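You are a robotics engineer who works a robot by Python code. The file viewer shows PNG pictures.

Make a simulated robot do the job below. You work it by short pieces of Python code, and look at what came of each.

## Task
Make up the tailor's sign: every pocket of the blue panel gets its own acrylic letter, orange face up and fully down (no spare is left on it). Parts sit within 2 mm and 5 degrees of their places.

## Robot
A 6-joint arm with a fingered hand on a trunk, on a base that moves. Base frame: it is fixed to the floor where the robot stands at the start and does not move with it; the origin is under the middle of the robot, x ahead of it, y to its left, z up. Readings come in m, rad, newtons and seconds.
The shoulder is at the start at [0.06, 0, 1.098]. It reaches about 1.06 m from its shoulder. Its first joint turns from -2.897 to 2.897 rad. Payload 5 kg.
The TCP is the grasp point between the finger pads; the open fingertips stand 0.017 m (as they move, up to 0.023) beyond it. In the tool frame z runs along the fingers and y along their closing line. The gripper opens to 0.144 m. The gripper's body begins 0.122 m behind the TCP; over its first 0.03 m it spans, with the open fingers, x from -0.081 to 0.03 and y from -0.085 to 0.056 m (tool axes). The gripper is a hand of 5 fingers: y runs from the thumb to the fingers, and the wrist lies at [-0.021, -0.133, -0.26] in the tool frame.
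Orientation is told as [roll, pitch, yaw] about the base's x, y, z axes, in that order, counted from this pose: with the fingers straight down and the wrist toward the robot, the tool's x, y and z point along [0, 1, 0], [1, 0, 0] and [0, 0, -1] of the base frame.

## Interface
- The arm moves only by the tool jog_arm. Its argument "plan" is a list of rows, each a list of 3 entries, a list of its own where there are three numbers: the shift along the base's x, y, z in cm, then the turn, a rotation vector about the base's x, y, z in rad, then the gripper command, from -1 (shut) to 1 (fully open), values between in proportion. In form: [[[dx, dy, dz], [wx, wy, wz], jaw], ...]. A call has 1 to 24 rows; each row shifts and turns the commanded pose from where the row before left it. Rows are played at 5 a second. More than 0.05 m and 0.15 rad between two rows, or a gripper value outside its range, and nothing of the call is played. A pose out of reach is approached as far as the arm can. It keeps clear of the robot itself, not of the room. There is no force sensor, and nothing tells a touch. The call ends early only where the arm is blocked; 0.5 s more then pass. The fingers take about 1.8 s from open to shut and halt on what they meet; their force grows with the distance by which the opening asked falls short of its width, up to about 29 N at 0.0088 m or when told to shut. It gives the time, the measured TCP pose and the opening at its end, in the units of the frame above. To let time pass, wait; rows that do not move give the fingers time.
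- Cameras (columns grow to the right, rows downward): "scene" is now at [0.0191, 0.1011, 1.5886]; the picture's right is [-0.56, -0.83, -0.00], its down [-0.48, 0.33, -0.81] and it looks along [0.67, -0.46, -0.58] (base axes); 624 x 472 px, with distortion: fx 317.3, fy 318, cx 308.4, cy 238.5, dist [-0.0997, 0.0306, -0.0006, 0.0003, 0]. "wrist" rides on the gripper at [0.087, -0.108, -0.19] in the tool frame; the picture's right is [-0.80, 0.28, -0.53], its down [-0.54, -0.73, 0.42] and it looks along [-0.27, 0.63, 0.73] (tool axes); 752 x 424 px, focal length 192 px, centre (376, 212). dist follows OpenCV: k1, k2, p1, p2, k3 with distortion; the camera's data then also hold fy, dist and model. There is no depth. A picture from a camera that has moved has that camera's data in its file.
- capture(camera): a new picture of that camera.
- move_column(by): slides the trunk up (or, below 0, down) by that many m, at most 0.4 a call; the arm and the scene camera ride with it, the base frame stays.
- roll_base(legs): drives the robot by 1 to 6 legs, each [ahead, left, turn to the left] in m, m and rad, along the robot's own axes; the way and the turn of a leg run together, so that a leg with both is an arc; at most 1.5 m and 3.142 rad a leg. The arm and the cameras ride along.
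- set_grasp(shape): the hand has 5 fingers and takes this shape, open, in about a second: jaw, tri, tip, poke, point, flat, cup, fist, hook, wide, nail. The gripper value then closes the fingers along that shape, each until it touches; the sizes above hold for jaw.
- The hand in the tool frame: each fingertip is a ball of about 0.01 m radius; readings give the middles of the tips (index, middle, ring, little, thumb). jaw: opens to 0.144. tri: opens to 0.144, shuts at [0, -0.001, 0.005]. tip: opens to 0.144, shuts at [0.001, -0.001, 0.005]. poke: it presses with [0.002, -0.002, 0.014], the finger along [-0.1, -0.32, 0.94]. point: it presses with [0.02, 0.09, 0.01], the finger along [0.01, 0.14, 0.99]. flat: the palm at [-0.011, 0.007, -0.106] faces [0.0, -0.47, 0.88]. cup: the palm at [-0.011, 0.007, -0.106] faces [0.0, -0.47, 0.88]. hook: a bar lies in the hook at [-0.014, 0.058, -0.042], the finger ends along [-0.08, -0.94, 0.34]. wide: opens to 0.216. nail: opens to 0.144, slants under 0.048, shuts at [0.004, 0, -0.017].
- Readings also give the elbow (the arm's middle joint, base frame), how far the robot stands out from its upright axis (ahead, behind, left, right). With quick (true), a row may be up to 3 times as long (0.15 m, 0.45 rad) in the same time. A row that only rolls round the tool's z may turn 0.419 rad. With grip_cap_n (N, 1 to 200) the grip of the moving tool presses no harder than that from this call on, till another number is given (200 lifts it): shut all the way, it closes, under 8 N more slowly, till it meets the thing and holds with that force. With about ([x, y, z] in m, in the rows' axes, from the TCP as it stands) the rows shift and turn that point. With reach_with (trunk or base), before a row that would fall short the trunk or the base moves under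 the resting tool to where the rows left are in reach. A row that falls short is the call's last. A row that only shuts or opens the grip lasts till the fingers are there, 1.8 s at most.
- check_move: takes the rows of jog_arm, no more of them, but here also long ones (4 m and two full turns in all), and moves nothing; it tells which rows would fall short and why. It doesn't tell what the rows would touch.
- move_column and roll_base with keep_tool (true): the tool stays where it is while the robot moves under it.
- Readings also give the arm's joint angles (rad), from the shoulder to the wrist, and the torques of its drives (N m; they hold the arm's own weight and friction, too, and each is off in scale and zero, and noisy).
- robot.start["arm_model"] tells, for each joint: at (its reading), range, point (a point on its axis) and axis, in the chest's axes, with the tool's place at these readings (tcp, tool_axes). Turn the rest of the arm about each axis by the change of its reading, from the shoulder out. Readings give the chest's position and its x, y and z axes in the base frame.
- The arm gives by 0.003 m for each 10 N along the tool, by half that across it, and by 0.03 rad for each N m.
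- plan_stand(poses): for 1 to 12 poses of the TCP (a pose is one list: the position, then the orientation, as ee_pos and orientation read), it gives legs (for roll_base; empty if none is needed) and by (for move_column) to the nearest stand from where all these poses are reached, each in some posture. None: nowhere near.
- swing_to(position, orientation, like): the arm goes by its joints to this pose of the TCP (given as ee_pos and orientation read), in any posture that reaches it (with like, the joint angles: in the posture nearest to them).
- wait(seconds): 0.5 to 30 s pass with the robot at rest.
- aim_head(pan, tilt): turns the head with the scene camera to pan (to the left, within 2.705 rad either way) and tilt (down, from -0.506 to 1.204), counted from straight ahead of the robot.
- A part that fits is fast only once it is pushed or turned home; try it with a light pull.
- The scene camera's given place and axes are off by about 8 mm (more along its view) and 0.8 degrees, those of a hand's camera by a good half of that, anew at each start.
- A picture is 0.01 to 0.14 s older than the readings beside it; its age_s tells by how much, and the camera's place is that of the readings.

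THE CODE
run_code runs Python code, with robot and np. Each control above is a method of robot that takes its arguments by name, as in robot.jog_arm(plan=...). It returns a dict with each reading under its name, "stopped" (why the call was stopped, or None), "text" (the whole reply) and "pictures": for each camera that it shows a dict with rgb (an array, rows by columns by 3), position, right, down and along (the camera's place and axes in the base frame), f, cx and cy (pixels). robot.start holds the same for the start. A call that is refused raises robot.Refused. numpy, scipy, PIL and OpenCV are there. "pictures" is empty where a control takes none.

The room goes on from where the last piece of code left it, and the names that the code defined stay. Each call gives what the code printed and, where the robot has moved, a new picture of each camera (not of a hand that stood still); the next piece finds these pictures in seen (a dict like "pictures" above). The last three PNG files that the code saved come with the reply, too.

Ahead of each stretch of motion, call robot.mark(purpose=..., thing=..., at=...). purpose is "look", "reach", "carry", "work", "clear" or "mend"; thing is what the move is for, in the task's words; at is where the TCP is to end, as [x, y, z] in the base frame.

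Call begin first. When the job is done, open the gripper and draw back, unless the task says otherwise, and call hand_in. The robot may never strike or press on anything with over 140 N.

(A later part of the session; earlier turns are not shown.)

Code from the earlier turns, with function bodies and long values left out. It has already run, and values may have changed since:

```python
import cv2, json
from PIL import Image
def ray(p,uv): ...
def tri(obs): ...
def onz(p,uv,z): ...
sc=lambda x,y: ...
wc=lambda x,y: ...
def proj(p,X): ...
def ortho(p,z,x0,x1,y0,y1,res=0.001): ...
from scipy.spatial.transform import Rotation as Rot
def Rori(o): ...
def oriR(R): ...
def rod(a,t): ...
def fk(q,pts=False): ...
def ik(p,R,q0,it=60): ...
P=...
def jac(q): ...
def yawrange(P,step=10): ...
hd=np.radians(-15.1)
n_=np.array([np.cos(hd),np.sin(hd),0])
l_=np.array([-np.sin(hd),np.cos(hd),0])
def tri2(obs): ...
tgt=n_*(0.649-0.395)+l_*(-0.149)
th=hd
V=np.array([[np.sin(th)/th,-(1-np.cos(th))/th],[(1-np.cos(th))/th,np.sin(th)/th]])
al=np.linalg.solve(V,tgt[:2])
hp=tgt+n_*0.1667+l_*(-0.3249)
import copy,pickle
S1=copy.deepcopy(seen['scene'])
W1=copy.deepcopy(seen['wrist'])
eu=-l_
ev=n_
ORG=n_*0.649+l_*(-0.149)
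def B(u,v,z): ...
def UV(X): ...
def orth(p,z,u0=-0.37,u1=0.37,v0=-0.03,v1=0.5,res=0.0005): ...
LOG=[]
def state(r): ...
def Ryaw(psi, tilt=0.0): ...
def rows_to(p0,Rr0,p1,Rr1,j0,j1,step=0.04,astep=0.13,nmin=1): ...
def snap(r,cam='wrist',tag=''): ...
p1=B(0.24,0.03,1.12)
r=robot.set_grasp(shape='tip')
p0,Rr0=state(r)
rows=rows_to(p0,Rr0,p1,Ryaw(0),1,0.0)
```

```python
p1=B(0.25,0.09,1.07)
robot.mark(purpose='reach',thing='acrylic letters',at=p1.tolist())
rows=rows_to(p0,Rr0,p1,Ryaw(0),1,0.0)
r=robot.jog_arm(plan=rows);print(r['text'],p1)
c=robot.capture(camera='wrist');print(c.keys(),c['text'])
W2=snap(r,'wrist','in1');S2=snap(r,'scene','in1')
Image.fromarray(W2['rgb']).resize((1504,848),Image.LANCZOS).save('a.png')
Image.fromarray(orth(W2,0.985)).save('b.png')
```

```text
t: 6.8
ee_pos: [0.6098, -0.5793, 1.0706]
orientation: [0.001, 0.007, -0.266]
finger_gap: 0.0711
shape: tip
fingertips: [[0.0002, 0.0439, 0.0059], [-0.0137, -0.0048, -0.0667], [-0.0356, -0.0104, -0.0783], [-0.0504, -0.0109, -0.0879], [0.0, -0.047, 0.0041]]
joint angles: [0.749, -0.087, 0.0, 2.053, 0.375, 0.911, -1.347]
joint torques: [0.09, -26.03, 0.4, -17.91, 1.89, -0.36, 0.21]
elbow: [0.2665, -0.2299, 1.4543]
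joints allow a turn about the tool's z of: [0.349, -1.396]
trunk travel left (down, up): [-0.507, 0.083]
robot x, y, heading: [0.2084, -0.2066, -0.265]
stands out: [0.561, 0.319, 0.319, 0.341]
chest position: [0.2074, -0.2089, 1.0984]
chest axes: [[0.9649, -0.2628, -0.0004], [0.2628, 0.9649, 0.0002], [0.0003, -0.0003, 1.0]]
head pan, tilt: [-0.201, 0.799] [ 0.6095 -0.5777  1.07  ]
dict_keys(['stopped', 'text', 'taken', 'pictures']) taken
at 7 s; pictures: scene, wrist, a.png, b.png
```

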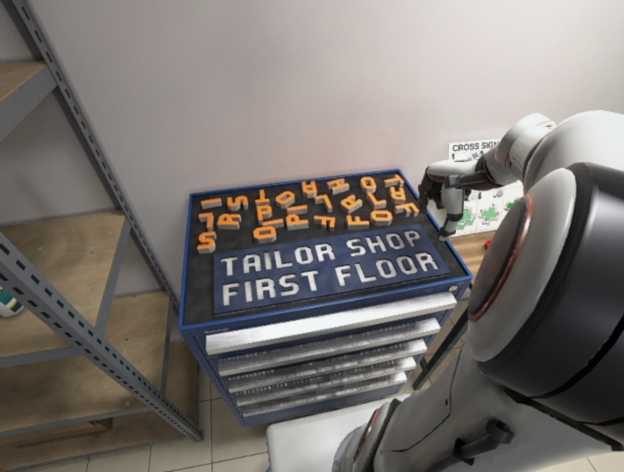

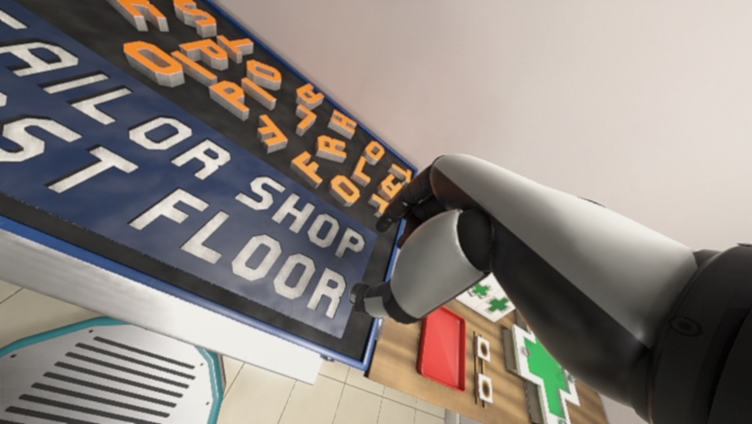

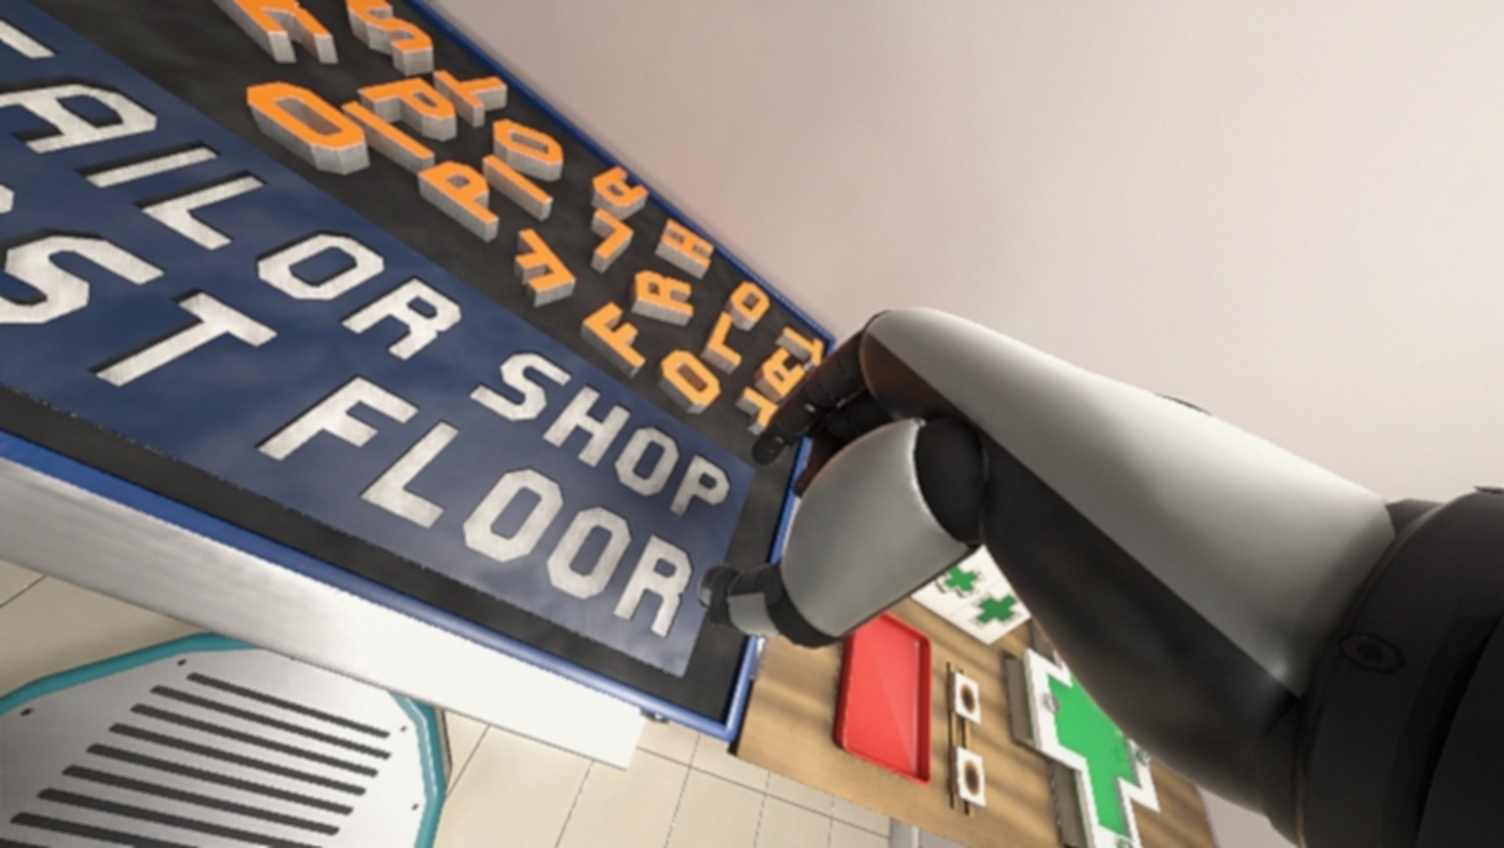

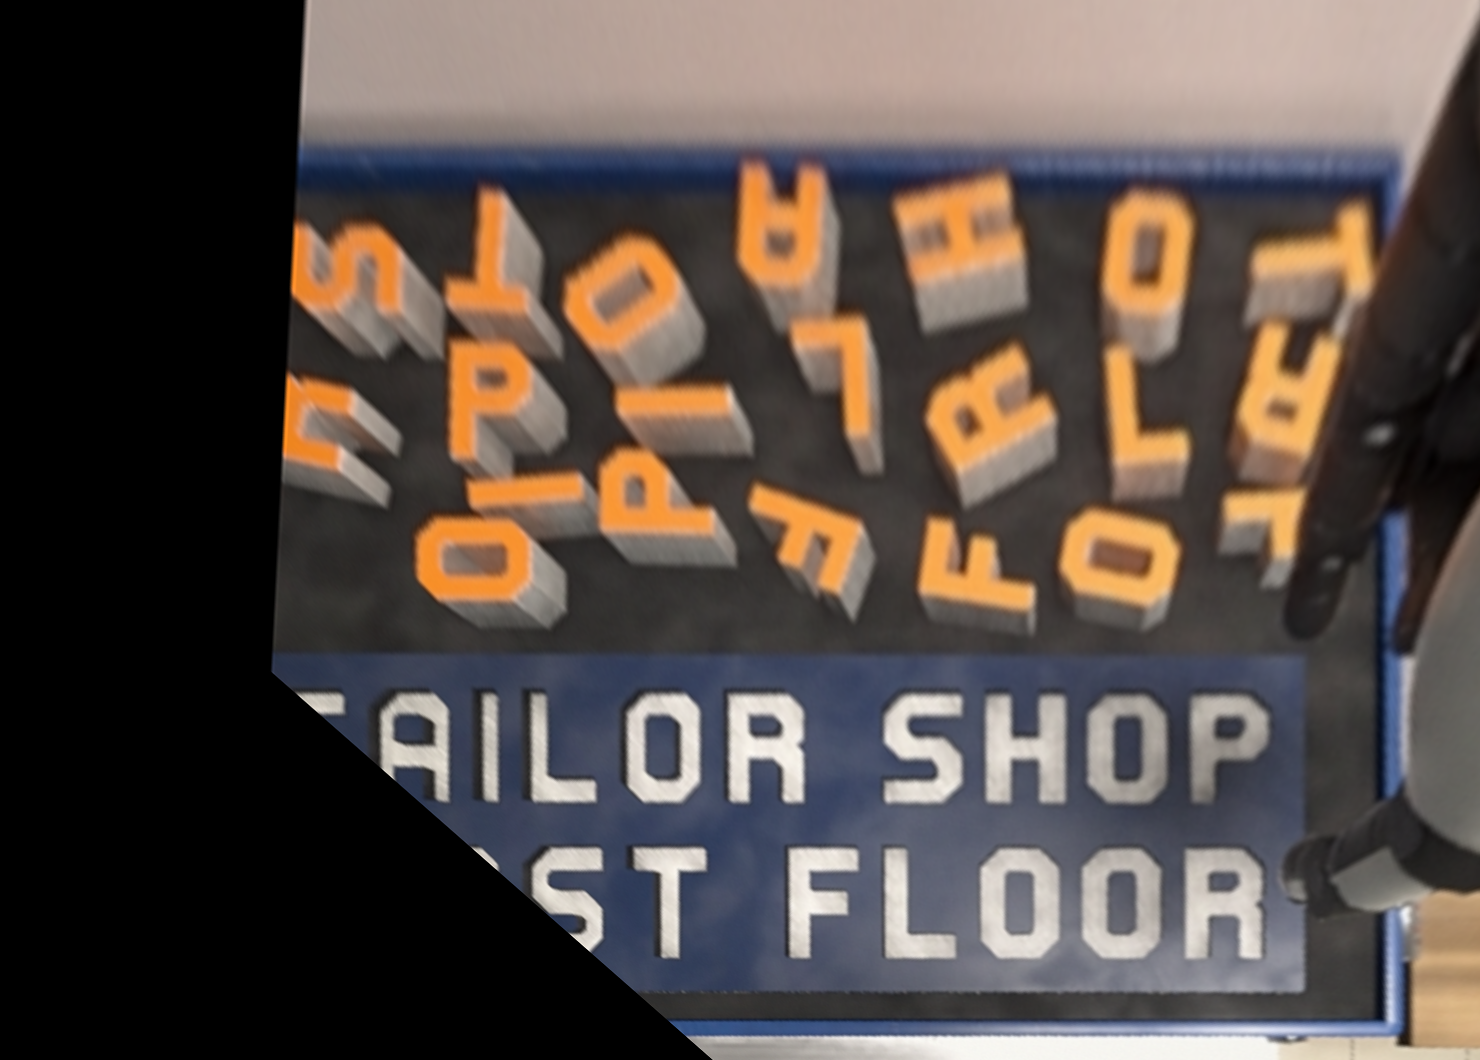

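```python
def grid(img,u0,v1,res,step=0.01):
    img=img.copy();h,w=img.shape[:2]
    for u in np.arange(np.ceil(u0/step)*step,u0+w*res,step):
        x=int(round((u-u0)/res));cv2.line(img,(x,0),(x,8),(0,255,0),1)
        if round(u/step)%2==0: cv2.putText(img,'%d'%round(u*1000),(x-12,22),0,0.4,(0,255,0),1)
    for v in np.arange(np.floor(v1/step)*step,v1-h*res,-step):
        y=int(round((v1-v)/res));cv2.line(img,(0,y),(8,y),(0,255,0),1)
        cv2.putText(img,'%d'%round(v*1000),(10,y+4),0,0.4,(0,255,0),1)
    return img
Image.fromarray(grid(orth(W2,0.985,-0.0,0.3,0.0,0.18,0.0002),0,0.18,0.0002)).save('a.png')
Image.fromarray(grid(orth(W2,0.985,-0.22,0.08,0.0,0.18,0.0002),-0.22,0.18,0.0002)).save('b.png')
Image.fromarray(orth(S2,0.985)).save('c.png')
```

```text
at 7 s; pictures: a.png, b.png, c.png
```

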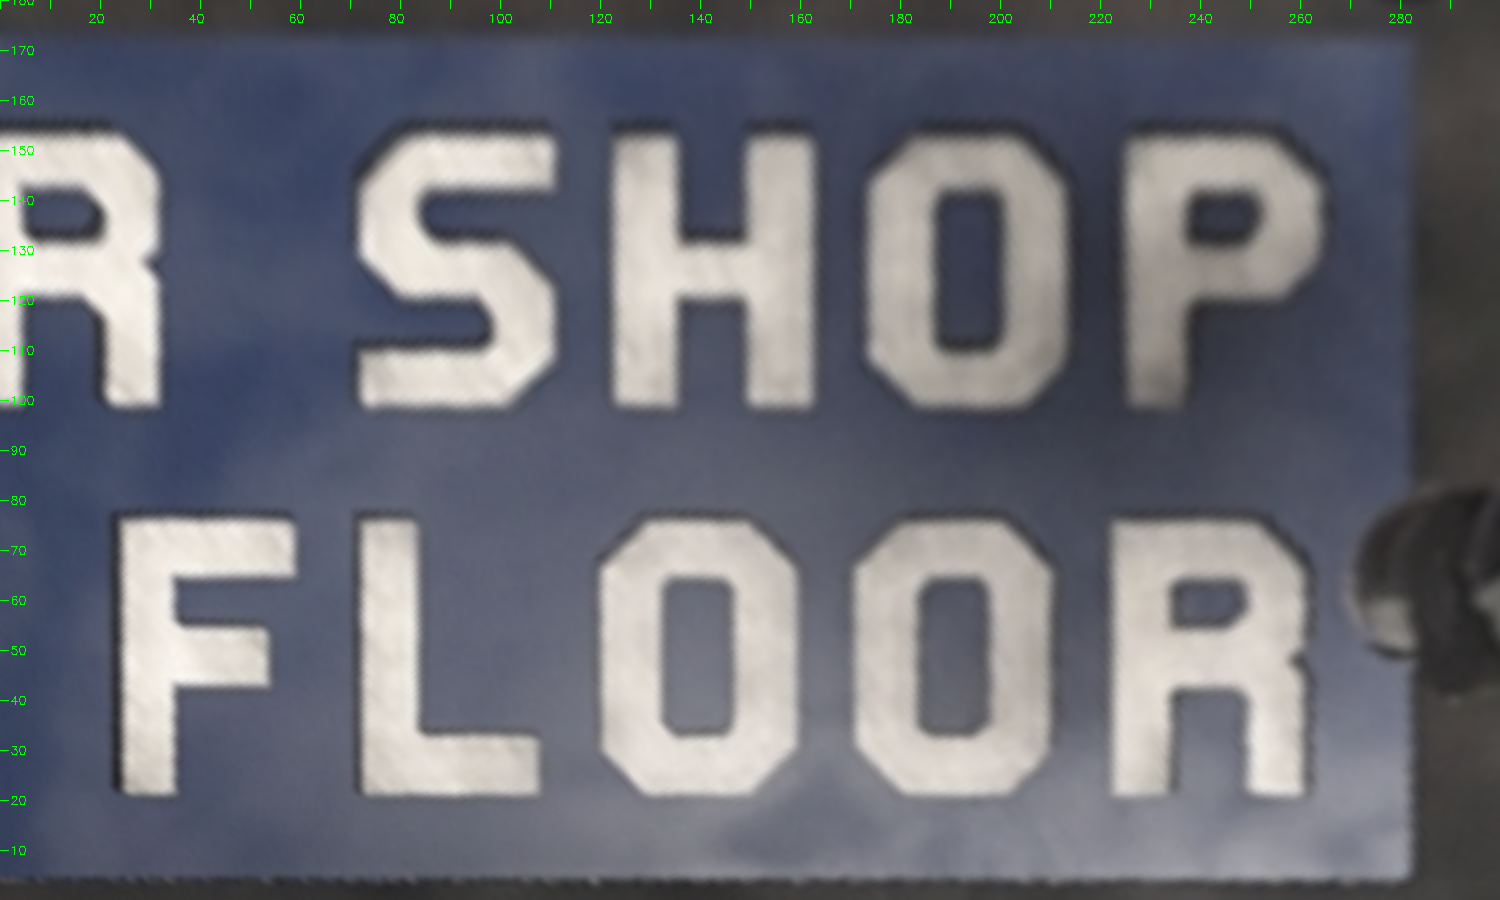

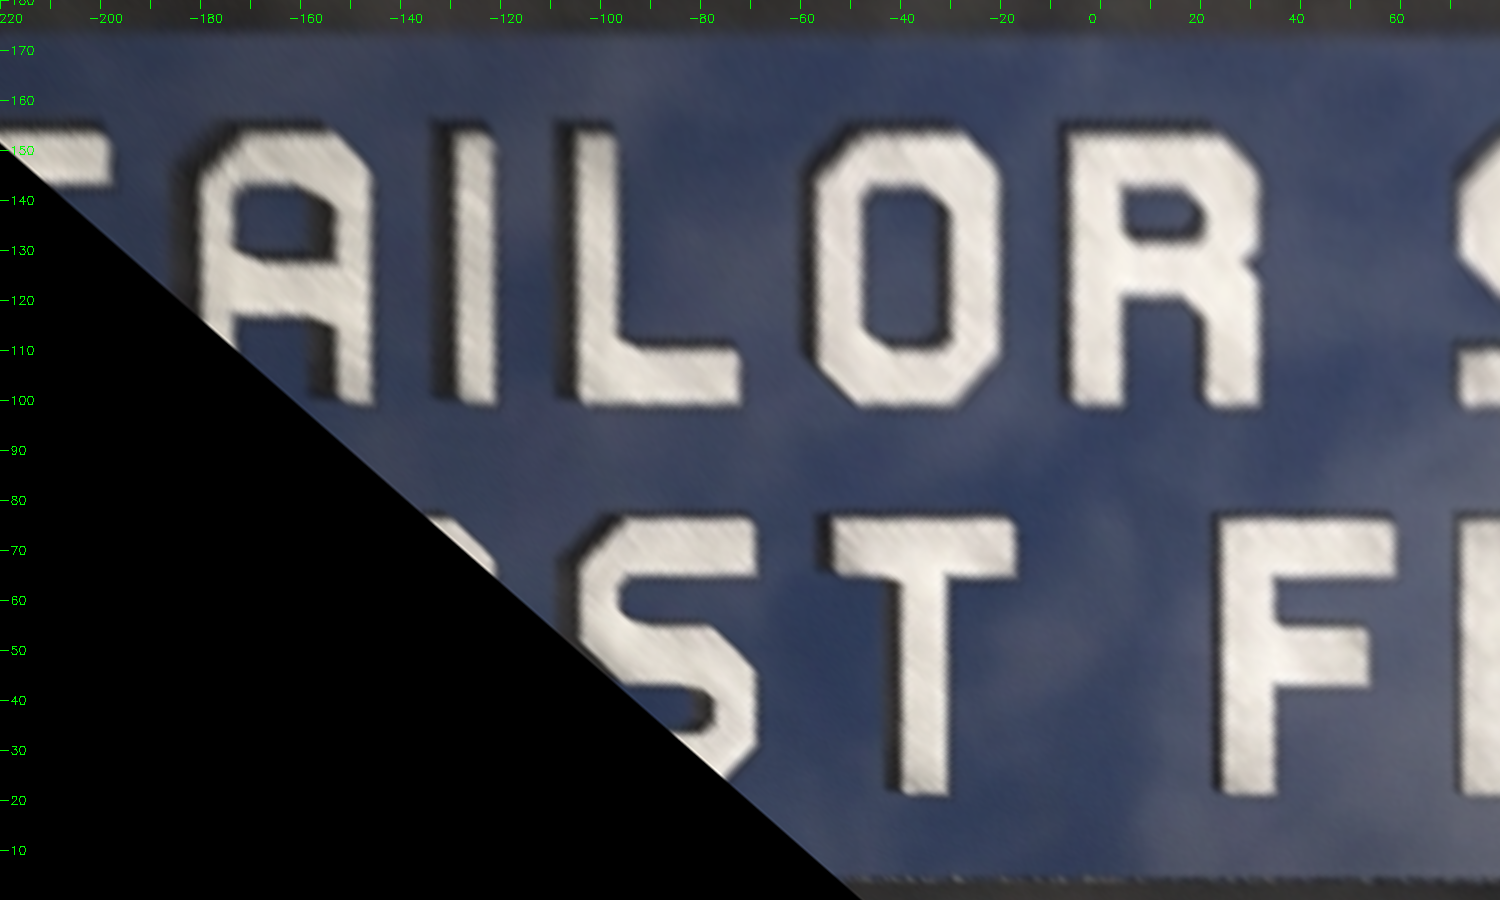

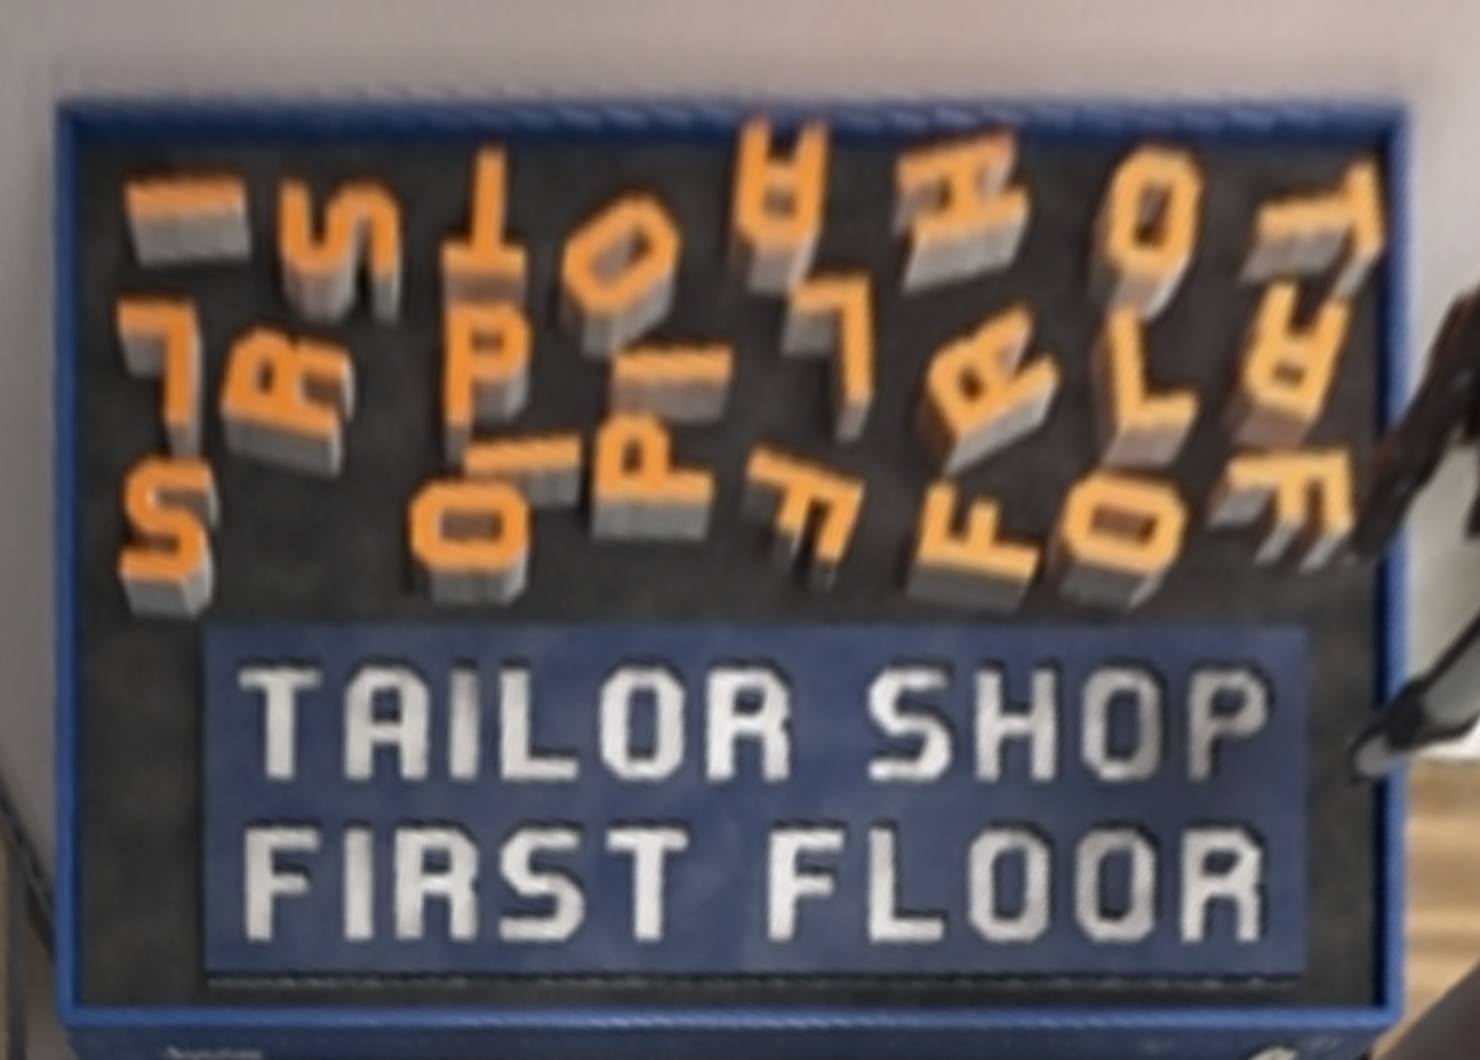

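```python
im=W2['rgb']
cr=im[20:120,110:270]
Image.fromarray(cr).resize((1440,900),Image.NEAREST).save('a.png')
f=cr.astype(float)
ch=np.clip(f[...,0]-f[...,2],0,255).astype(np.uint8)
Image.fromarray(np.vstack([ch,cr[...,0]])).resize((960,1200),Image.NEAREST).save('b.png')
print(im[215,140:175].T);print(im[38:90,150].T)
c2=robot.capture(camera='wrist')['pictures']['wrist'];print(np.std(c2['rgb'].astype(float)-im),c2['position'],W2['position'],c2['along'],W2['along'])
import multiprocessing;print(multiprocessing.cpu_count())
```

```text
[[ 80 130 178 210 225 230 232 229 225 225 227 230 234 234 234 235 242 236 205 158 120  97 111 145 180 215 233 243 243 239 234 232 228 226 227]
 [ 77 124 173 204 218 224 226 223 220 220 222 224 227 228 228 230 237 232 201 156 120  98 112 146 179 213 230 239 238 233 227 223 221 220 221]
 [ 77 122 168 198 211 216 219 215 212 212 213 215 218 218 219 221 230 227 201 160 128 108 121 152 182 213 228 235 233 227 220 217 213 212 213]]
[[ 49  48  51  51  65 125 201 239 245 242 240 232 209 166 134 126 124 122 124 125 128 137 169 211 237 245 248 247 243 236 215 171 124 106  99  97  94  90  87
   80  69  55  48  48  49  50  51  50  47  49  56  65]
 [ 45  44  45  41  41  77 127 146 144 142 148 156 155 132 111 108 107 106 108 108 107 103 115 136 145 145 146 146 145 148 145 125 100  95  94  93  91  88  84
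   78  67  53  47  47  48  48  49  48  46  50  59  69]
 [ 44  42  43  36  27  43  66  63  50  50  72 103 122 112  98  97  97  97  99  98  95  84  79  77  65  52  46  46  54  72  92  94  86  89  90  89  87  84  81
   75  64  50  45  45  46  46  47  47  48  55  69  84]]
3.5843251487554584 [ 0.5285 -0.466   1.2611] [ 0.5285 -0.466   1.2611] [ 0.5293 -0.42   -0.7371] [ 0.5293 -0.42   -0.7371]
2
at 7 s; pictures: a.png, b.png
```

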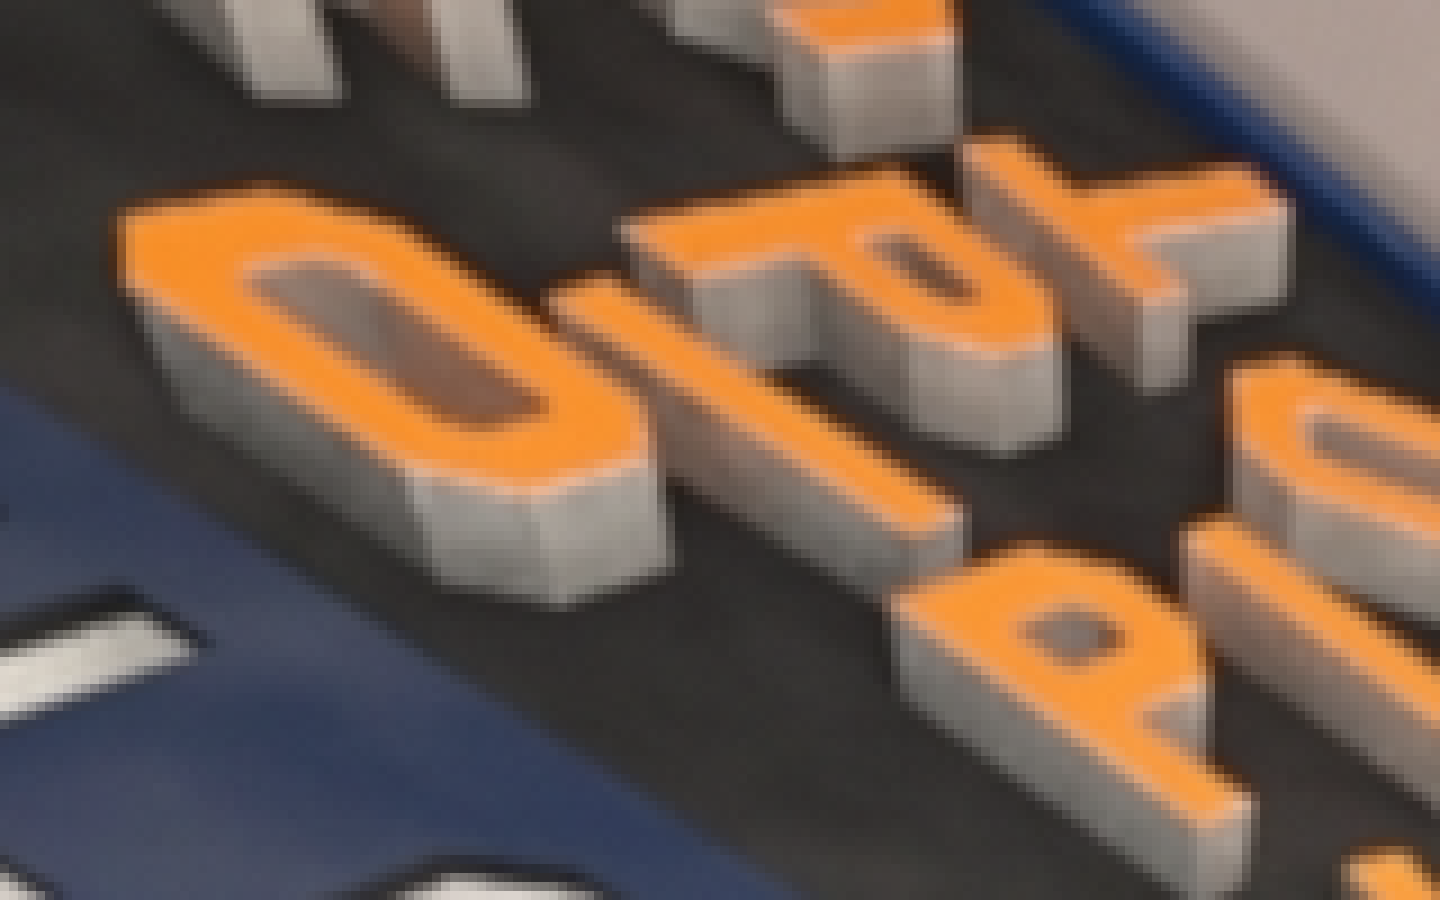

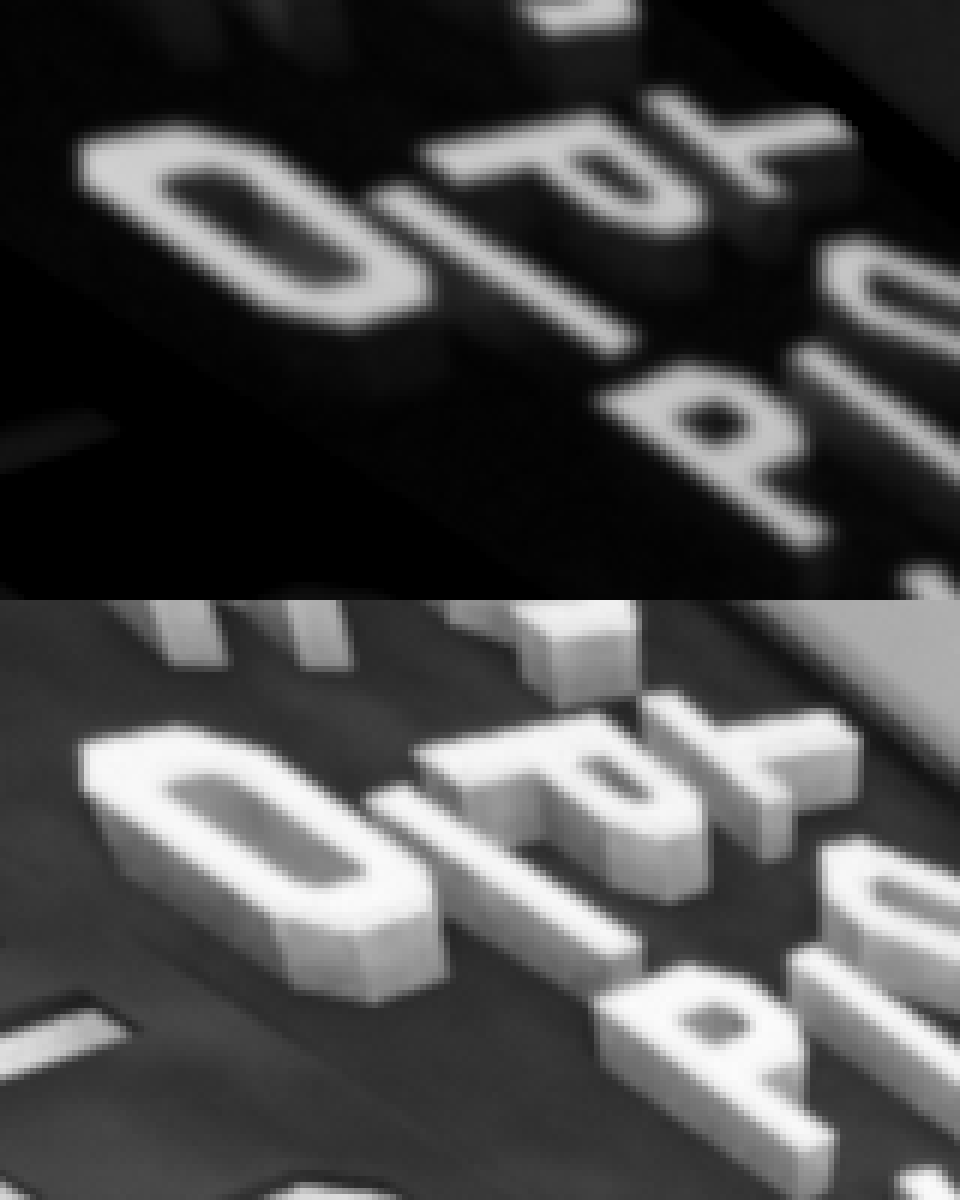

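```python
lib=r'''
import numpy as np, cv2
from scipy.ndimage import map_coordinates, spline_filter, gaussian_filter
from scipy.spatial.transform import Rotation as Rot
T225=np.tan(np.pi/8)
def loops(ch,sh,h):
    a,b,c,aF,xm,ya=sh['a'],sh['b'],sh['c'],sh['aF'],sh['xm'],sh['ya'];t=h*T225
    if ch=='I': return [[(-h,-b-h),(h,-b-h),(h,b+h),(-h,b+h)]]
    if ch=='L': a=aF;return [[(-a-h,-b-h),(a+h,-b-h),(a+h,-b+h),(-a+h,-b+h),(-a+h,b+h),(-a-h,b+h)]]
    if ch=='F': a=aF;return [[(-a-h,-b-h),(-a+h,-b-h),(-a+h,-h),(xm+h,-h),(xm+h,h),(-a+h,h),(-a+h,b-h),(a+h,b-h),(a+h,b+h),(-a-h,b+h)]]
    if ch=='T': return [[(-h,-b-h),(h,-b-h),(h,b-h),(a+h,b-h),(a+h,b+h),(-a-h,b+h),(-a-h,b-h),(-h,b-h)]]
    if ch=='H': return [[(-a-h,-b-h),(-a+h,-b-h),(-a+h,-h),(a-h,-h),(a-h,-b-h),(a+h,-b-h),(a+h,b+h),(a-h,b+h),(a-h,h),(-a+h,h),(-a+h,b+h),(-a-h,b+h)]]
    if ch=='O': return [[(-a+c-t,-b-h),(a-c+t,-b-h),(a+h,-b+c-t),(a+h,b-c+t),(a-c+t,b+h),(-a+c-t,b+h),(-a-h,b-c+t),(-a-h,-b+c-t)],
        [(-a+c+t,b-h),(a-c-t,b-h),(a-h,b-c-t),(a-h,-b+c+t),(a-c-t,-b+h),(-a+c+t,-b+h),(-a+h,-b+c+t),(-a+h,b-c-t)]]
    if ch=='S': return [[(-a-h,-b-h),(a-c+t,-b-h),(a+h,-b+c-t),(a+h,-c+t),(a-c+t,h),(-a+c+t,h),(-a+h,c+t),(-a+h,b-c-t),(-a+c+t,b-h),(a+h,b-h),(a+h,b+h),(-a+c-t,b+h),(-a-h,b-c+t),(-a-h,c-t),(-a+c-t,-h),(a-c-t,-h),(a-h,-c-t),(a-h,-b+c+t),(a-c-t,-b+h),(-a-h,-b+h)]]
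    hole=[(-a+h,h),(-a+h,b-h),(a-c-t,b-h),(a-h,b-c-t),(a-h,c+t),(a-c-t,h)]
    if ch=='P': return [[(-a-h,-b-h),(-a+h,-b-h),(-a+h,-h),(a-c+t,-h),(a+h,c-t),(a+h,b-c+t),(a-c+t,b+h),(-a-h,b+h)],hole]
    if ch=='R': return [[(-a-h,-b-h),(-a+h,-b-h),(-a+h,-h),(a-c-t,-h),(a-h,-c-t),(a-h,-b-h),(a+h,-b-h),(a+h,-c+t),(a+h-c+t,0),(a+h,c-t),(a+h,b-c+t),(a-c+t,b+h),(-a-h,b+h)],hole]
    if ch=='A': return [[(-a-h,-b-h),(-a+h,-b-h),(-a+h,ya-h),(a-h,ya-h),(a-h,-b-h),(a+h,-b-h),(a+h,b-c+t),(a-c+t,b+h),(-a+c-t,b+h),(-a-h,b-c+t)],
        [(-a+h,ya+h),(-a+h,b-c-t),(-a+c+t,b-h),(a-c-t,b-h),(a-h,b-c-t),(a-h,ya+h)]]
def verts(ch,sh,h): return np.array([p for l in loops(ch,sh,h) for p in l],float)
def edges(ch,sh,h=5):
    E=[];k=0
    for l in loops(ch,sh,h):
        E+=[(k+i,k+(i+1)%len(l)) for i in range(len(l))];k+=len(l)
    return np.array(E)
def sdist(P,V,E):
    """signed distance of points P to the outline (negative inside)"""
    A=V[E[:,0]];Bv=V[E[:,1]];D=Bv-A
    w=P[:,None,:]-A[None]
    t=np.clip((w*D).sum(-1)/(D*D).sum(-1),0,1)
    d=np.linalg.norm(w-t[...,None]*D,axis=-1).min(1)
    y=P[:,1:2];cr=((A[:,1]>y)!=(Bv[:,1]>y))&(P[:,0:1]<A[:,0]+(y-A[:,1])*D[:,0]/np.where(D[:,1]==0,1e-12,D[:,1]))
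    return np.where(cr.sum(1)%2==1,-d,d)
def R2(a): a=np.radians(a);return np.array([[np.cos(a),-np.sin(a)],[np.sin(a),np.cos(a)]])
def samples(V,E,step=2.5,marg=1.8):
    I=[];F=[]
    for k,(i,j) in enumerate(E):
        L=np.linalg.norm(V[j]-V[i])
        if L<2*marg+0.5: continue
        n=max(1,int(round((L-2*marg)/step)))
        for s in (np.arange(n)+.5)/n: I.append(k);F.append((marg+s*(L-2*marg))/L)
    I=np.array(I);return E[I,0],E[I,1],np.array(F)
class Cam:
    def __init__(s,C,R,p,fs=1.): s.C=C;s.R=R;s.p=p;s.fs=fs   # R rows: right, down, along (work frame, mm)
    def __call__(s,X):
        p=s.p;c=(np.atleast_2d(X)-s.C)@s.R.T;z=np.maximum(c[:,2],1e-3);x=c[:,0]/z;y=c[:,1]/z
        if 'dist' in p:
            k1,k2,p1,p2,k3=p['dist'];r2=x*x+y*y;f=1+k1*r2+k2*r2**2
            x,y=x*f+2*p1*x*y+p2*(r2+2*x*x),y*f+p1*(r2+2*y*y)+2*p2*x*y
        return np.c_[s.fs*p['f']*x+p['cx'],s.fs*p.get('fy',p['f'])*y+p['cy']]
    def moved(s,d):
        # d: shift (mm, camera axes), turn (mrad, camera axes)
        return Cam(s.C+s.R.T@d[:3],Rot.from_rotvec(-np.array(d[3:6])*1e-3).as_matrix()@s.R,s.p,s.fs)
    def rays(s,uv):
        p=s.p;K=np.array([[s.fs*p['f'],0,p['cx']],[0,s.fs*p.get('fy',p['f']),p['cy']],[0,0,1]])
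        n=cv2.undistortPointsIter(np.array(uv,float).reshape(-1,1,2),K,np.array(p.get('dist',np.zeros(5)),float),None,None,(3,50,1e-9)).reshape(-1,2)
        r=np.c_[n,np.ones(len(n))]@s.R;return r/np.linalg.norm(r,axis=1,keepdims=True)
    def onz(s,uv,z):
        r=s.rays(uv);return s.C+r*((z-s.C[2])/r[:,2])[:,None]
def chans(p):
    if 'ch' not in p:
        f=p['rgb'].astype(np.float32)
        p['ch']={'Y':spline_filter(gaussian_filter(f@np.array([.299,.587,.114],np.float32),0.4),3,output=np.float32),
                 'C':spline_filter(gaussian_filter(f[...,0]-f[...,2],0.4),3,output=np.float32)}
    return p['ch']
def measure(p,chn,m,n,rng):
    """edge from high (inside) to low (outside) along n, near m. gives offset, slope, inside, outside"""
    im=chans(p)[chn];ss=np.arange(-rng-2,rng+2.01,0.25);t=np.c_[-n[:,1],n[:,0]]
    pr=0
    for k in (-.6,0,.6):
        Q=m[:,None,:]+ss[None,:,None]*n[:,None,:]+k*t[:,None,:]
        pr=pr+map_coordinates(im,[Q[...,1],Q[...,0]],order=3,prefilter=False,mode='nearest')/3
    g=np.zeros_like(pr);g[:,3:-3]=(pr[:,:-6]-pr[:,6:])/1.5
    gg=g.copy();gg[:,:8]=-1e9;gg[:,-8:]=-1e9
    k=gg.argmax(1);ii=np.arange(len(m));a,b,c=g[ii,k-1],g[ii,k],g[ii,k+1]
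    ok=(b>=a)&(b>=c);den=a-2*b+c;off=ss[k]+0.25*0.5*(a-c)/np.where(np.abs(den)<1e-9,-1,den)
    H,W=im.shape;ok&=(m[:,0]>rng+3)&(m[:,0]<W-rng-4)&(m[:,1]>rng+3)&(m[:,1]<H-rng-4)
    return off,b,pr[ii,k-7],pr[ii,k+7],ok
def imnormal(cam,X,tan,nrm):
    m=cam(X);t=cam(X+0.5*tan)-m;t/=np.linalg.norm(t,axis=1,keepdims=True)+1e-12
    n=np.c_[-t[:,1],t[:,0]];s=((cam(X+0.5*nrm)-m)*n).sum(1)
    return m,n*np.sign(s)[:,None],np.abs(s)*2
'''
open('lib.py','w').write(lib);exec(lib)
MW=np.array([eu,ev,[0,0,1.]])
def toW(p): return (MW@(np.asarray(p)-ORG))*1000
def toB(P): return ORG+MW.T@np.asarray(P,float)/1000
def nomcam(p):
    R=np.array([p['right'],p['down'],p['along']]);U,_,Vt=np.linalg.svd(R);R=U@Vt
    return Cam(toW(p['position']),R@MW.T,p)
sh=dict(a=13.75,b=22.,c=6.,aF=12.,xm=6.6,ya=-4.4)
POCK=[('T',-217.5,127),('A',-165.5,127),('I',-127,127),('L',-90.5,127),('O',-40,127),('R',12,127),('S',91,127),('H',142.5,127),('O',193.5,127),('P',244.5,127),
      ('F',-216,49.3),('I',-178,49.3),('R',-140,49.3),('S',-88.5,49.3),('T',-36.5,49.3),('F',41,49.3),('L',89.5,49.3),('O',139.5,49.3),('O',190.5,49.3),('R',241.5,49.3)]
def o2(x,y): return (-370+x/2,500-y/2)
# letters read off the rectified pictures (char, px, py, angle)
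LET=[('I',190,228,92),('S',345,262,90),('T',490,248,178),('O',622,290,-45),('A',782,225,178),('H',958,228,103),('O',1148,248,-5),('T',1312,255,-85),
     ('L',160,392,180),('R',292,412,85),('P',490,403,0),('I',675,400,92),('L',832,376,182),('R',988,408,125),('L',1148,403,5),('R',1288,390,165),
     ('S',170,552,0),('O',475,558,90),('I',525,490,93),('P',657,492,90),('F',808,538,-108),('F',978,568,83),('O',1120,555,80),('F',1282,530,-88)]
LET=[[c,*o2(x,y),a] for c,x,y,a in LET]
def orthc(cam,z,u0=-370,u1=370,v0=-30,v1=500,res=0.5):
    U,Vv=np.meshgrid(np.arange(u0,u1,res),np.arange(v1,v0,-res))
    uv=cam(np.c_[U.ravel(),Vv.ravel(),np.full(U.size,z)]).reshape(*U.shape,2).astype(np.float32)
    return cv2.remap(cam.p['rgb'],uv[...,0],uv[...,1],cv2.INTER_CUBIC)
def drawo(img,ch,u,v,a,h,u0=-370,v1=500,res=0.5,col=(0,255,0)):
    for l in loops(ch,sh,h):
        P=np.array(l)@R2(a).T+[u,v];Q=np.c_[(P[:,0]-u0)/res,(v1-P[:,1])/res]
        cv2.polylines(img,[np.round(Q*16).astype(np.int32)],True,col,1,cv2.LINE_AA,4)
img=orthc(nomcam(W2),985)
for c,u,v in POCK: drawo(img,c,u,v,0,6)
for c,u,v,a in LET: drawo(img,c,u,v,a,5.5)
Image.fromarray(img).save('a.png')
```

```text
at 7 s; pictures: a.png
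```

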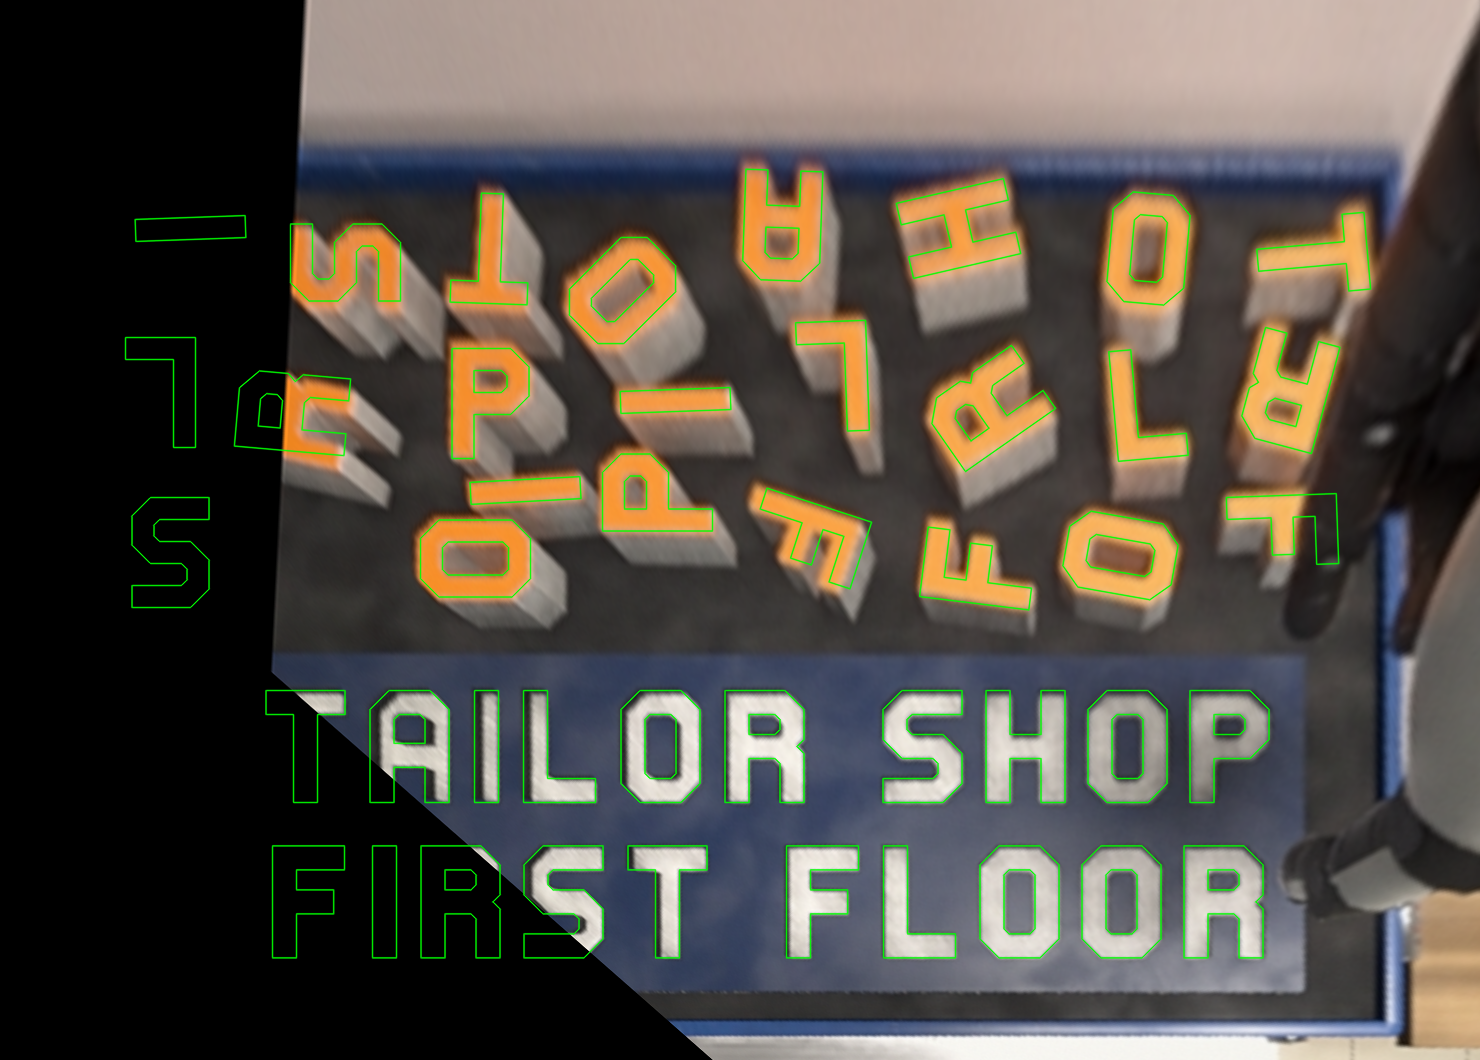

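```python
lib2=r'''
SHK=['a','b','c','aF','xm','ya']
def shp(P): return dict(zip(SHK,P['sh']))
EDG={c:edges(c,sh) for c in 'TAILORSHPF'}
SMP={c:samples(verts(c,sh,5.7),EDG[c]) for c in EDG}
NV={c:len(verts(c,sh,5)) for c in EDG}
OBJ=[c for c,_,_ in POCK]+[l[0] for l in LET]
OFF=np.r_[0,np.cumsum([NV[c] for c in OBJ])];NG=OFF[-1]
def pockpose(P,k):
    return np.r_[R2(P['pyaw'][0])@np.array([P['pu'][k],P['rowv'][k//10]]),P['pyaw'][0]]
def world(P):
    s_=shp(P);G=np.zeros((2*NG,3));VP={c:verts(c,s_,P['hP'][0]) for c in EDG};VL={c:verts(c,s_,P['hL'][0]) for c in EDG}
    for k,c in enumerate(OBJ):
        if k<20: q=pockpose(P,k);V=VP[c];z=P['zP'][0];d=P['dep'][0]
        else: q=P['L%d'%(k-20)];V=VL[c];z=P['zL'][0];d=P['th'][0]
        W=V@R2(q[2]).T+q[:2]
        G[OFF[k]:OFF[k+1],:2]=W;G[OFF[k]:OFF[k+1],2]=z
        G[NG+OFF[k]:NG+OFF[k+1],:2]=W;G[NG+OFF[k]:NG+OFF[k+1],2]=z-d
    return G
def camof(P,p,per=True):
    if 'nom' not in p: p['nom']=nomcam(p)
    k=p['cam'][0];c=p['nom'].moved(P['d'+k]);c.fs=1+P['f'+k][0]
    if per and p['id'] in P: c=c.moved(P[p['id']])
    return c
def prism_mask(mask,cam,top,bot,E):
    a=cam(top);b=cam(bot)
    if not (np.abs(a)<5000).all() or not (np.abs(b)<5000).all(): return
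    for i,j in E: cv2.fillConvexPoly(mask,np.round(np.array([a[i],a[j],b[j],b[i]])*16).astype(np.int32),1,8,4)
    ls=[];st=0
    for k,(i,j) in enumerate(E):
        if j<i: ls.append(np.round(a[st:k+1]*16).astype(np.int32));st=k+1
    cv2.fillPoly(mask,ls,1,8,4)
def look(mask,m):
    x=np.clip(np.round(m[:,0]).astype(int),0,mask.shape[1]-1);y=np.clip(np.round(m[:,1]).astype(int),0,mask.shape[0]-1)
    return mask[y,x]>0
def collect(P,p,rng=2.0,bottoms=True):
    cam=camof(P,p);G=world(P);O=[]
    hm=p.get('mask',np.zeros(p['rgb'].shape[:2],np.uint8));occ=hm.copy()
    for k in p.get('filled',[]):
        top=G[OFF[k]:OFF[k+1]].copy();bot=top.copy();top[:,2]+=P['th'][0]-P['dep'][0];prism_mask(occ,cam,top,bot,EDG[OBJ[k]])
    own={}
    for i in p['tray']:
        k=20+i;own[i]=np.zeros_like(occ);prism_mask(own[i],cam,G[OFF[k]:OFF[k+1]],G[NG+OFF[k]:NG+OFF[k+1]],EDG[OBJ[k]])
    cnt=sum(own.values())+occ
    occ=cv2.dilate((cnt>0).astype(np.uint8),np.ones((5,5),np.uint8))
    for k,c in enumerate(OBJ):
        if k<20 and (k in p.get('filled',[]) or k in p.get('skip',[])): continue
        if k>=20 and (k-20) not in p['tray']: continue
        i,j,f=SMP[c];i=i+OFF[k];j=j+OFF[k];V=G[OFF[k]:OFF[k+1],:2]
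        X=G[i]*(1-f[:,None])+G[j]*f[:,None];tan=G[j]-G[i];tan/=np.linalg.norm(tan,axis=1,keepdims=True)
        nr=np.c_[tan[:,1],-tan[:,0],0*f];r=X-cam.C
        if (r@cam.R[2]).min()<30: continue
        face=(r*nr).sum(1)
        if k<20:
            wall=face>0;d=P['dep'][0];i=i+NG*wall;j=j+NG*wall;X[:,2]-=d*wall
            sft=r[:,:2]/-r[:,2:3]*d*np.where(wall,-1,1)[:,None]
            ok=np.ones(len(X),bool)
            for e in (1.5,3.0): ok&=(sdist(X[:,:2]+sft-e*nr[:,:2],V,EDG[c])<-1.0)
            m,n,sc_=imnormal(cam,X,tan,nr);off,g,vi,vo,o2_=measure(p,'Y',m,n,rng)
            wid=(2*P['hP'][0]-np.abs((sft*nr[:,:2]).sum(1)))*sc_
            ok&=o2_&~look(occ,m)&(vi>105)&(vi-vo>45)&(g>18)&(wid>2.5)
            w=np.clip(wid/5,0.3,1);ty=0*i+wall
            O.append((i[ok],j[ok],f[ok],(m+n*off[:,None])[ok],n[ok],w[ok],ty[ok],0*i[ok]+k))
        else:
            m,n,sc_=imnormal(cam,X,tan,nr);off,g,vi,vo,ok=measure(p,'C',m,n,rng)
            wid=2*P['hL'][0]*sc_
            ok&=~look(hm,m)&(vi>90)&(vi-vo>50)&(g>18)&(wid>2.5);w=np.clip(wid/6,0.3,1)*0.7
            O.append((i[ok],j[ok],f[ok],(m+n*off[:,None])[ok],n[ok],w[ok],(2+(face<0))[ok],0*i[ok]+k))
            if bottoms:
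                d=P['th'][0];X[:,2]-=d;r=X-cam.C;ok=(r*nr).sum(1)/-r[:,2]*d<-5
                for e in (.25,.5,.75,1.): ok&=sdist(X[:,:2]+r[:,:2]/r[:,2:3]*d*e,V,EDG[c])>1.0
                m,n,sc_=imnormal(cam,X,tan,nr);off,g,vi,vo,o2_=measure(p,'Y',m,n,rng)
                oth=cv2.dilate(((cnt-own[k-20])>0).astype(np.uint8),np.ones((5,5),np.uint8))
                ok&=o2_&~look(oth,m)&(vi-vo>20)&(vo<80)
                O.append((i[ok]+NG,j[ok]+NG,f[ok],(m+n*off[:,None])[ok],n[ok],0.4+0*f[ok],4+0*i[ok],0*i[ok]+k))
    return dict(zip(['i','j','f','m','n','w','ty','k'],[np.concatenate(x) for x in zip(*O)]))
def resid(P,p,o,G):
    X=G[o['i']]*(1-o['f'][:,None])+G[o['j']]*o['f'][:,None]
    return ((camof(P,p)(X)-o['m'])*o['n']).sum(1)+P['b'+p['cam'][0]][o['ty']]
def solve(P,PR,names,imgs,obs,iters=3,sig=0.35,cut=0.35):
    idx=[(n,i) for n in names for i in range(len(P[n]))]
    geo={'sh','hP','hL','zP','zL','dep','th','pu','rowv','pyaw'};ids=[p['id'] for p in imgs]
    seg=np.r_[0,np.cumsum([len(o['f']) for o in obs])];w0=np.concatenate([o['w'] for o in obs])/sig
    for it in range(iters):
        G=world(P);r0=np.concatenate([resid(P,p,o,G) for p,o in zip(imgs,obs)]);J=np.zeros((len(r0),len(idx)))
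        for c,(n,i) in enumerate(idx):
            e=1e-5 if n in('fw','fs') else 1e-3
            P[n][i]+=e;G2=world(P) if (n in geo or n[0]=='L') else G
            for q,(p,o) in enumerate(zip(imgs,obs)):
                if n in ids and n!=p['id']: continue
                J[seg[q]:seg[q+1],c]=(resid(P,p,o,G2)-r0[seg[q]:seg[q+1]])/e
            P[n][i]-=e
        x=np.array([P[n][i] for n,i in idx]);mu=np.array([PR[n][0][i] for n,i in idx]);sg=np.array([PR[n][1][i] for n,i in idx])
        d=np.zeros(len(idx))
        for _ in range(4):
            rr=r0+J@d;w=w0/np.sqrt(1+(rr/cut)**2);A=J*w[:,None]
            H=A.T@A+np.diag(1/sg**2);d=-np.linalg.solve(H,A.T@(w*r0)+(x-mu)/sg**2)
        for (n,i),v in zip(idx,d): P[n][i]+=v
    sd=np.sqrt(np.diag(np.linalg.inv(H)));SD={}
    for (n,i),v in zip(idx,sd): SD.setdefault(n,[]).append(v)
    G=world(P);return {n:np.array(v) for n,v in SD.items()},[resid(P,p,o,G) for p,o in zip(imgs,obs)]
def setp(n,v,s):
    P[n]=np.atleast_1d(np.array(v,float)).copy();PR[n]=(P[n].copy(),np.broadcast_to(np.array(s,float),P[n].shape).copy())
'''
open('lib2.py','w').write(lib2);exec(lib2)
P={};PR={}
setp('sh',[sh[k] for k in SHK],1);setp('hP',6,1);setp('hL',5.4,1);setp('zP',985,15);setp('zL',990,15);setp('dep',4,1);setp('th',20,5)
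setp('pu',[u for _,u,_ in POCK],10);setp('rowv',[127,49.3],10);setp('pyaw',0,2)
for i,l in enumerate(LET): setp('L%d'%i,l[1:],[10,10,10])
setp('dw',np.zeros(6),[3,3,3,6,6,6]);setp('ds',np.zeros(6),[6,6,8,10,10,10]);setp('fw',0,0.002);setp('fs',0,0.002)
setp('bw',np.zeros(5),0.2);setp('bs',np.zeros(5),0.2)
nimg=0
def reg(p,tray=None,filled=None):
    global nimg
    nimg+=1;p['id']='i%d'%nimg;setp(p['id'],np.zeros(6),[.2,.2,.2,.8,.8,.8])
    p['tray']=list(TRAY if tray is None else tray);p['filled']=list(FILLED if filled is None else filled);return p
TRAY=list(range(24));FILLED=[]
reg(W2);reg(S2)
# rough start: panel in the wrist picture only
P['zL'][0]=985
import time;t0=time.time()
for rng in (2.5,2,1.5):
    o=collect(P,W2,rng,False)
    SD,res=solve(P,PR,['dw','pu','rowv','pyaw','dep','sh','hP','hL','zL']+['L%d'%i for i in range(24)],[W2],[o],2)
    print(len(o['f']),np.std(res[0]),np.median(np.abs(res[0])),time.time()-t0)
for n in ['dw','pu','rowv','pyaw','dep','sh','hP','hL','zL']: print(n,P[n],SD[n])
```

```text
2494 0.23501103863174735 0.1084654335593519 1.0575447082519531
2549 0.21703563082686902 0.10859066330787621 1.8297045230865479
2549 0.21763065148191357 0.10824931655591571 2.825758934020996
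dw [ 4.4799 -5.4633 -0.913  -8.0359 -4.9888 -3.9585] [1.781  1.6118 2.1703 2.7043 2.2    3.4395]
pu [-222.4717 -169.8546 -131.0631  -93.851   -42.8033    9.7312   89.8951  142.4099  194.791   247.0824 -216.     -178.     -145.399   -92.5371  -39.8347
   38.8724   88.4402  139.5056  191.9391  244.4051] [ 2.3779  2.1173  1.957   1.8222  1.6688  1.567   1.5388  1.6016  1.726   1.8979 10.     10.      2.0191  1.8183  1.6628  1.5389  1.5365  1.5957  1.7168
  1.8864]
rowv [131.2664  52.3351] [1.8523 1.9669]
pyaw [-0.05] [0.2638]
dep [5.3413] [0.1027]
sh [13.8153 22.1011  6.188  12.2632  6.9187 -4.433 ] [0.087  0.1368 0.0752 0.0994 0.2093 0.144 ]
hP [6.5522] [0.0487]
hL [6.0063] [0.0582]
zL [990.857] [0.8762]
at 7 s; pictures: none, as the robot has not moved
```

```python
Image.fromarray(np.clip((S2['rgb'][250:472,80:300]/255.)**0.6*255,0,255).astype(np.uint8)).resize((1100,1110),Image.LANCZOS).save('a.png')
Image.fromarray(W1['rgb'][130:424,280:640]).resize((1440,1176),Image.LANCZOS).save('b.png')
Image.fromarray(S2['rgb'][130:300,380:560]).resize((1260,1190),Image.LANCZOS).save('c.png')
```

```text
at 7 s; pictures: a.png, b.png, c.png
```

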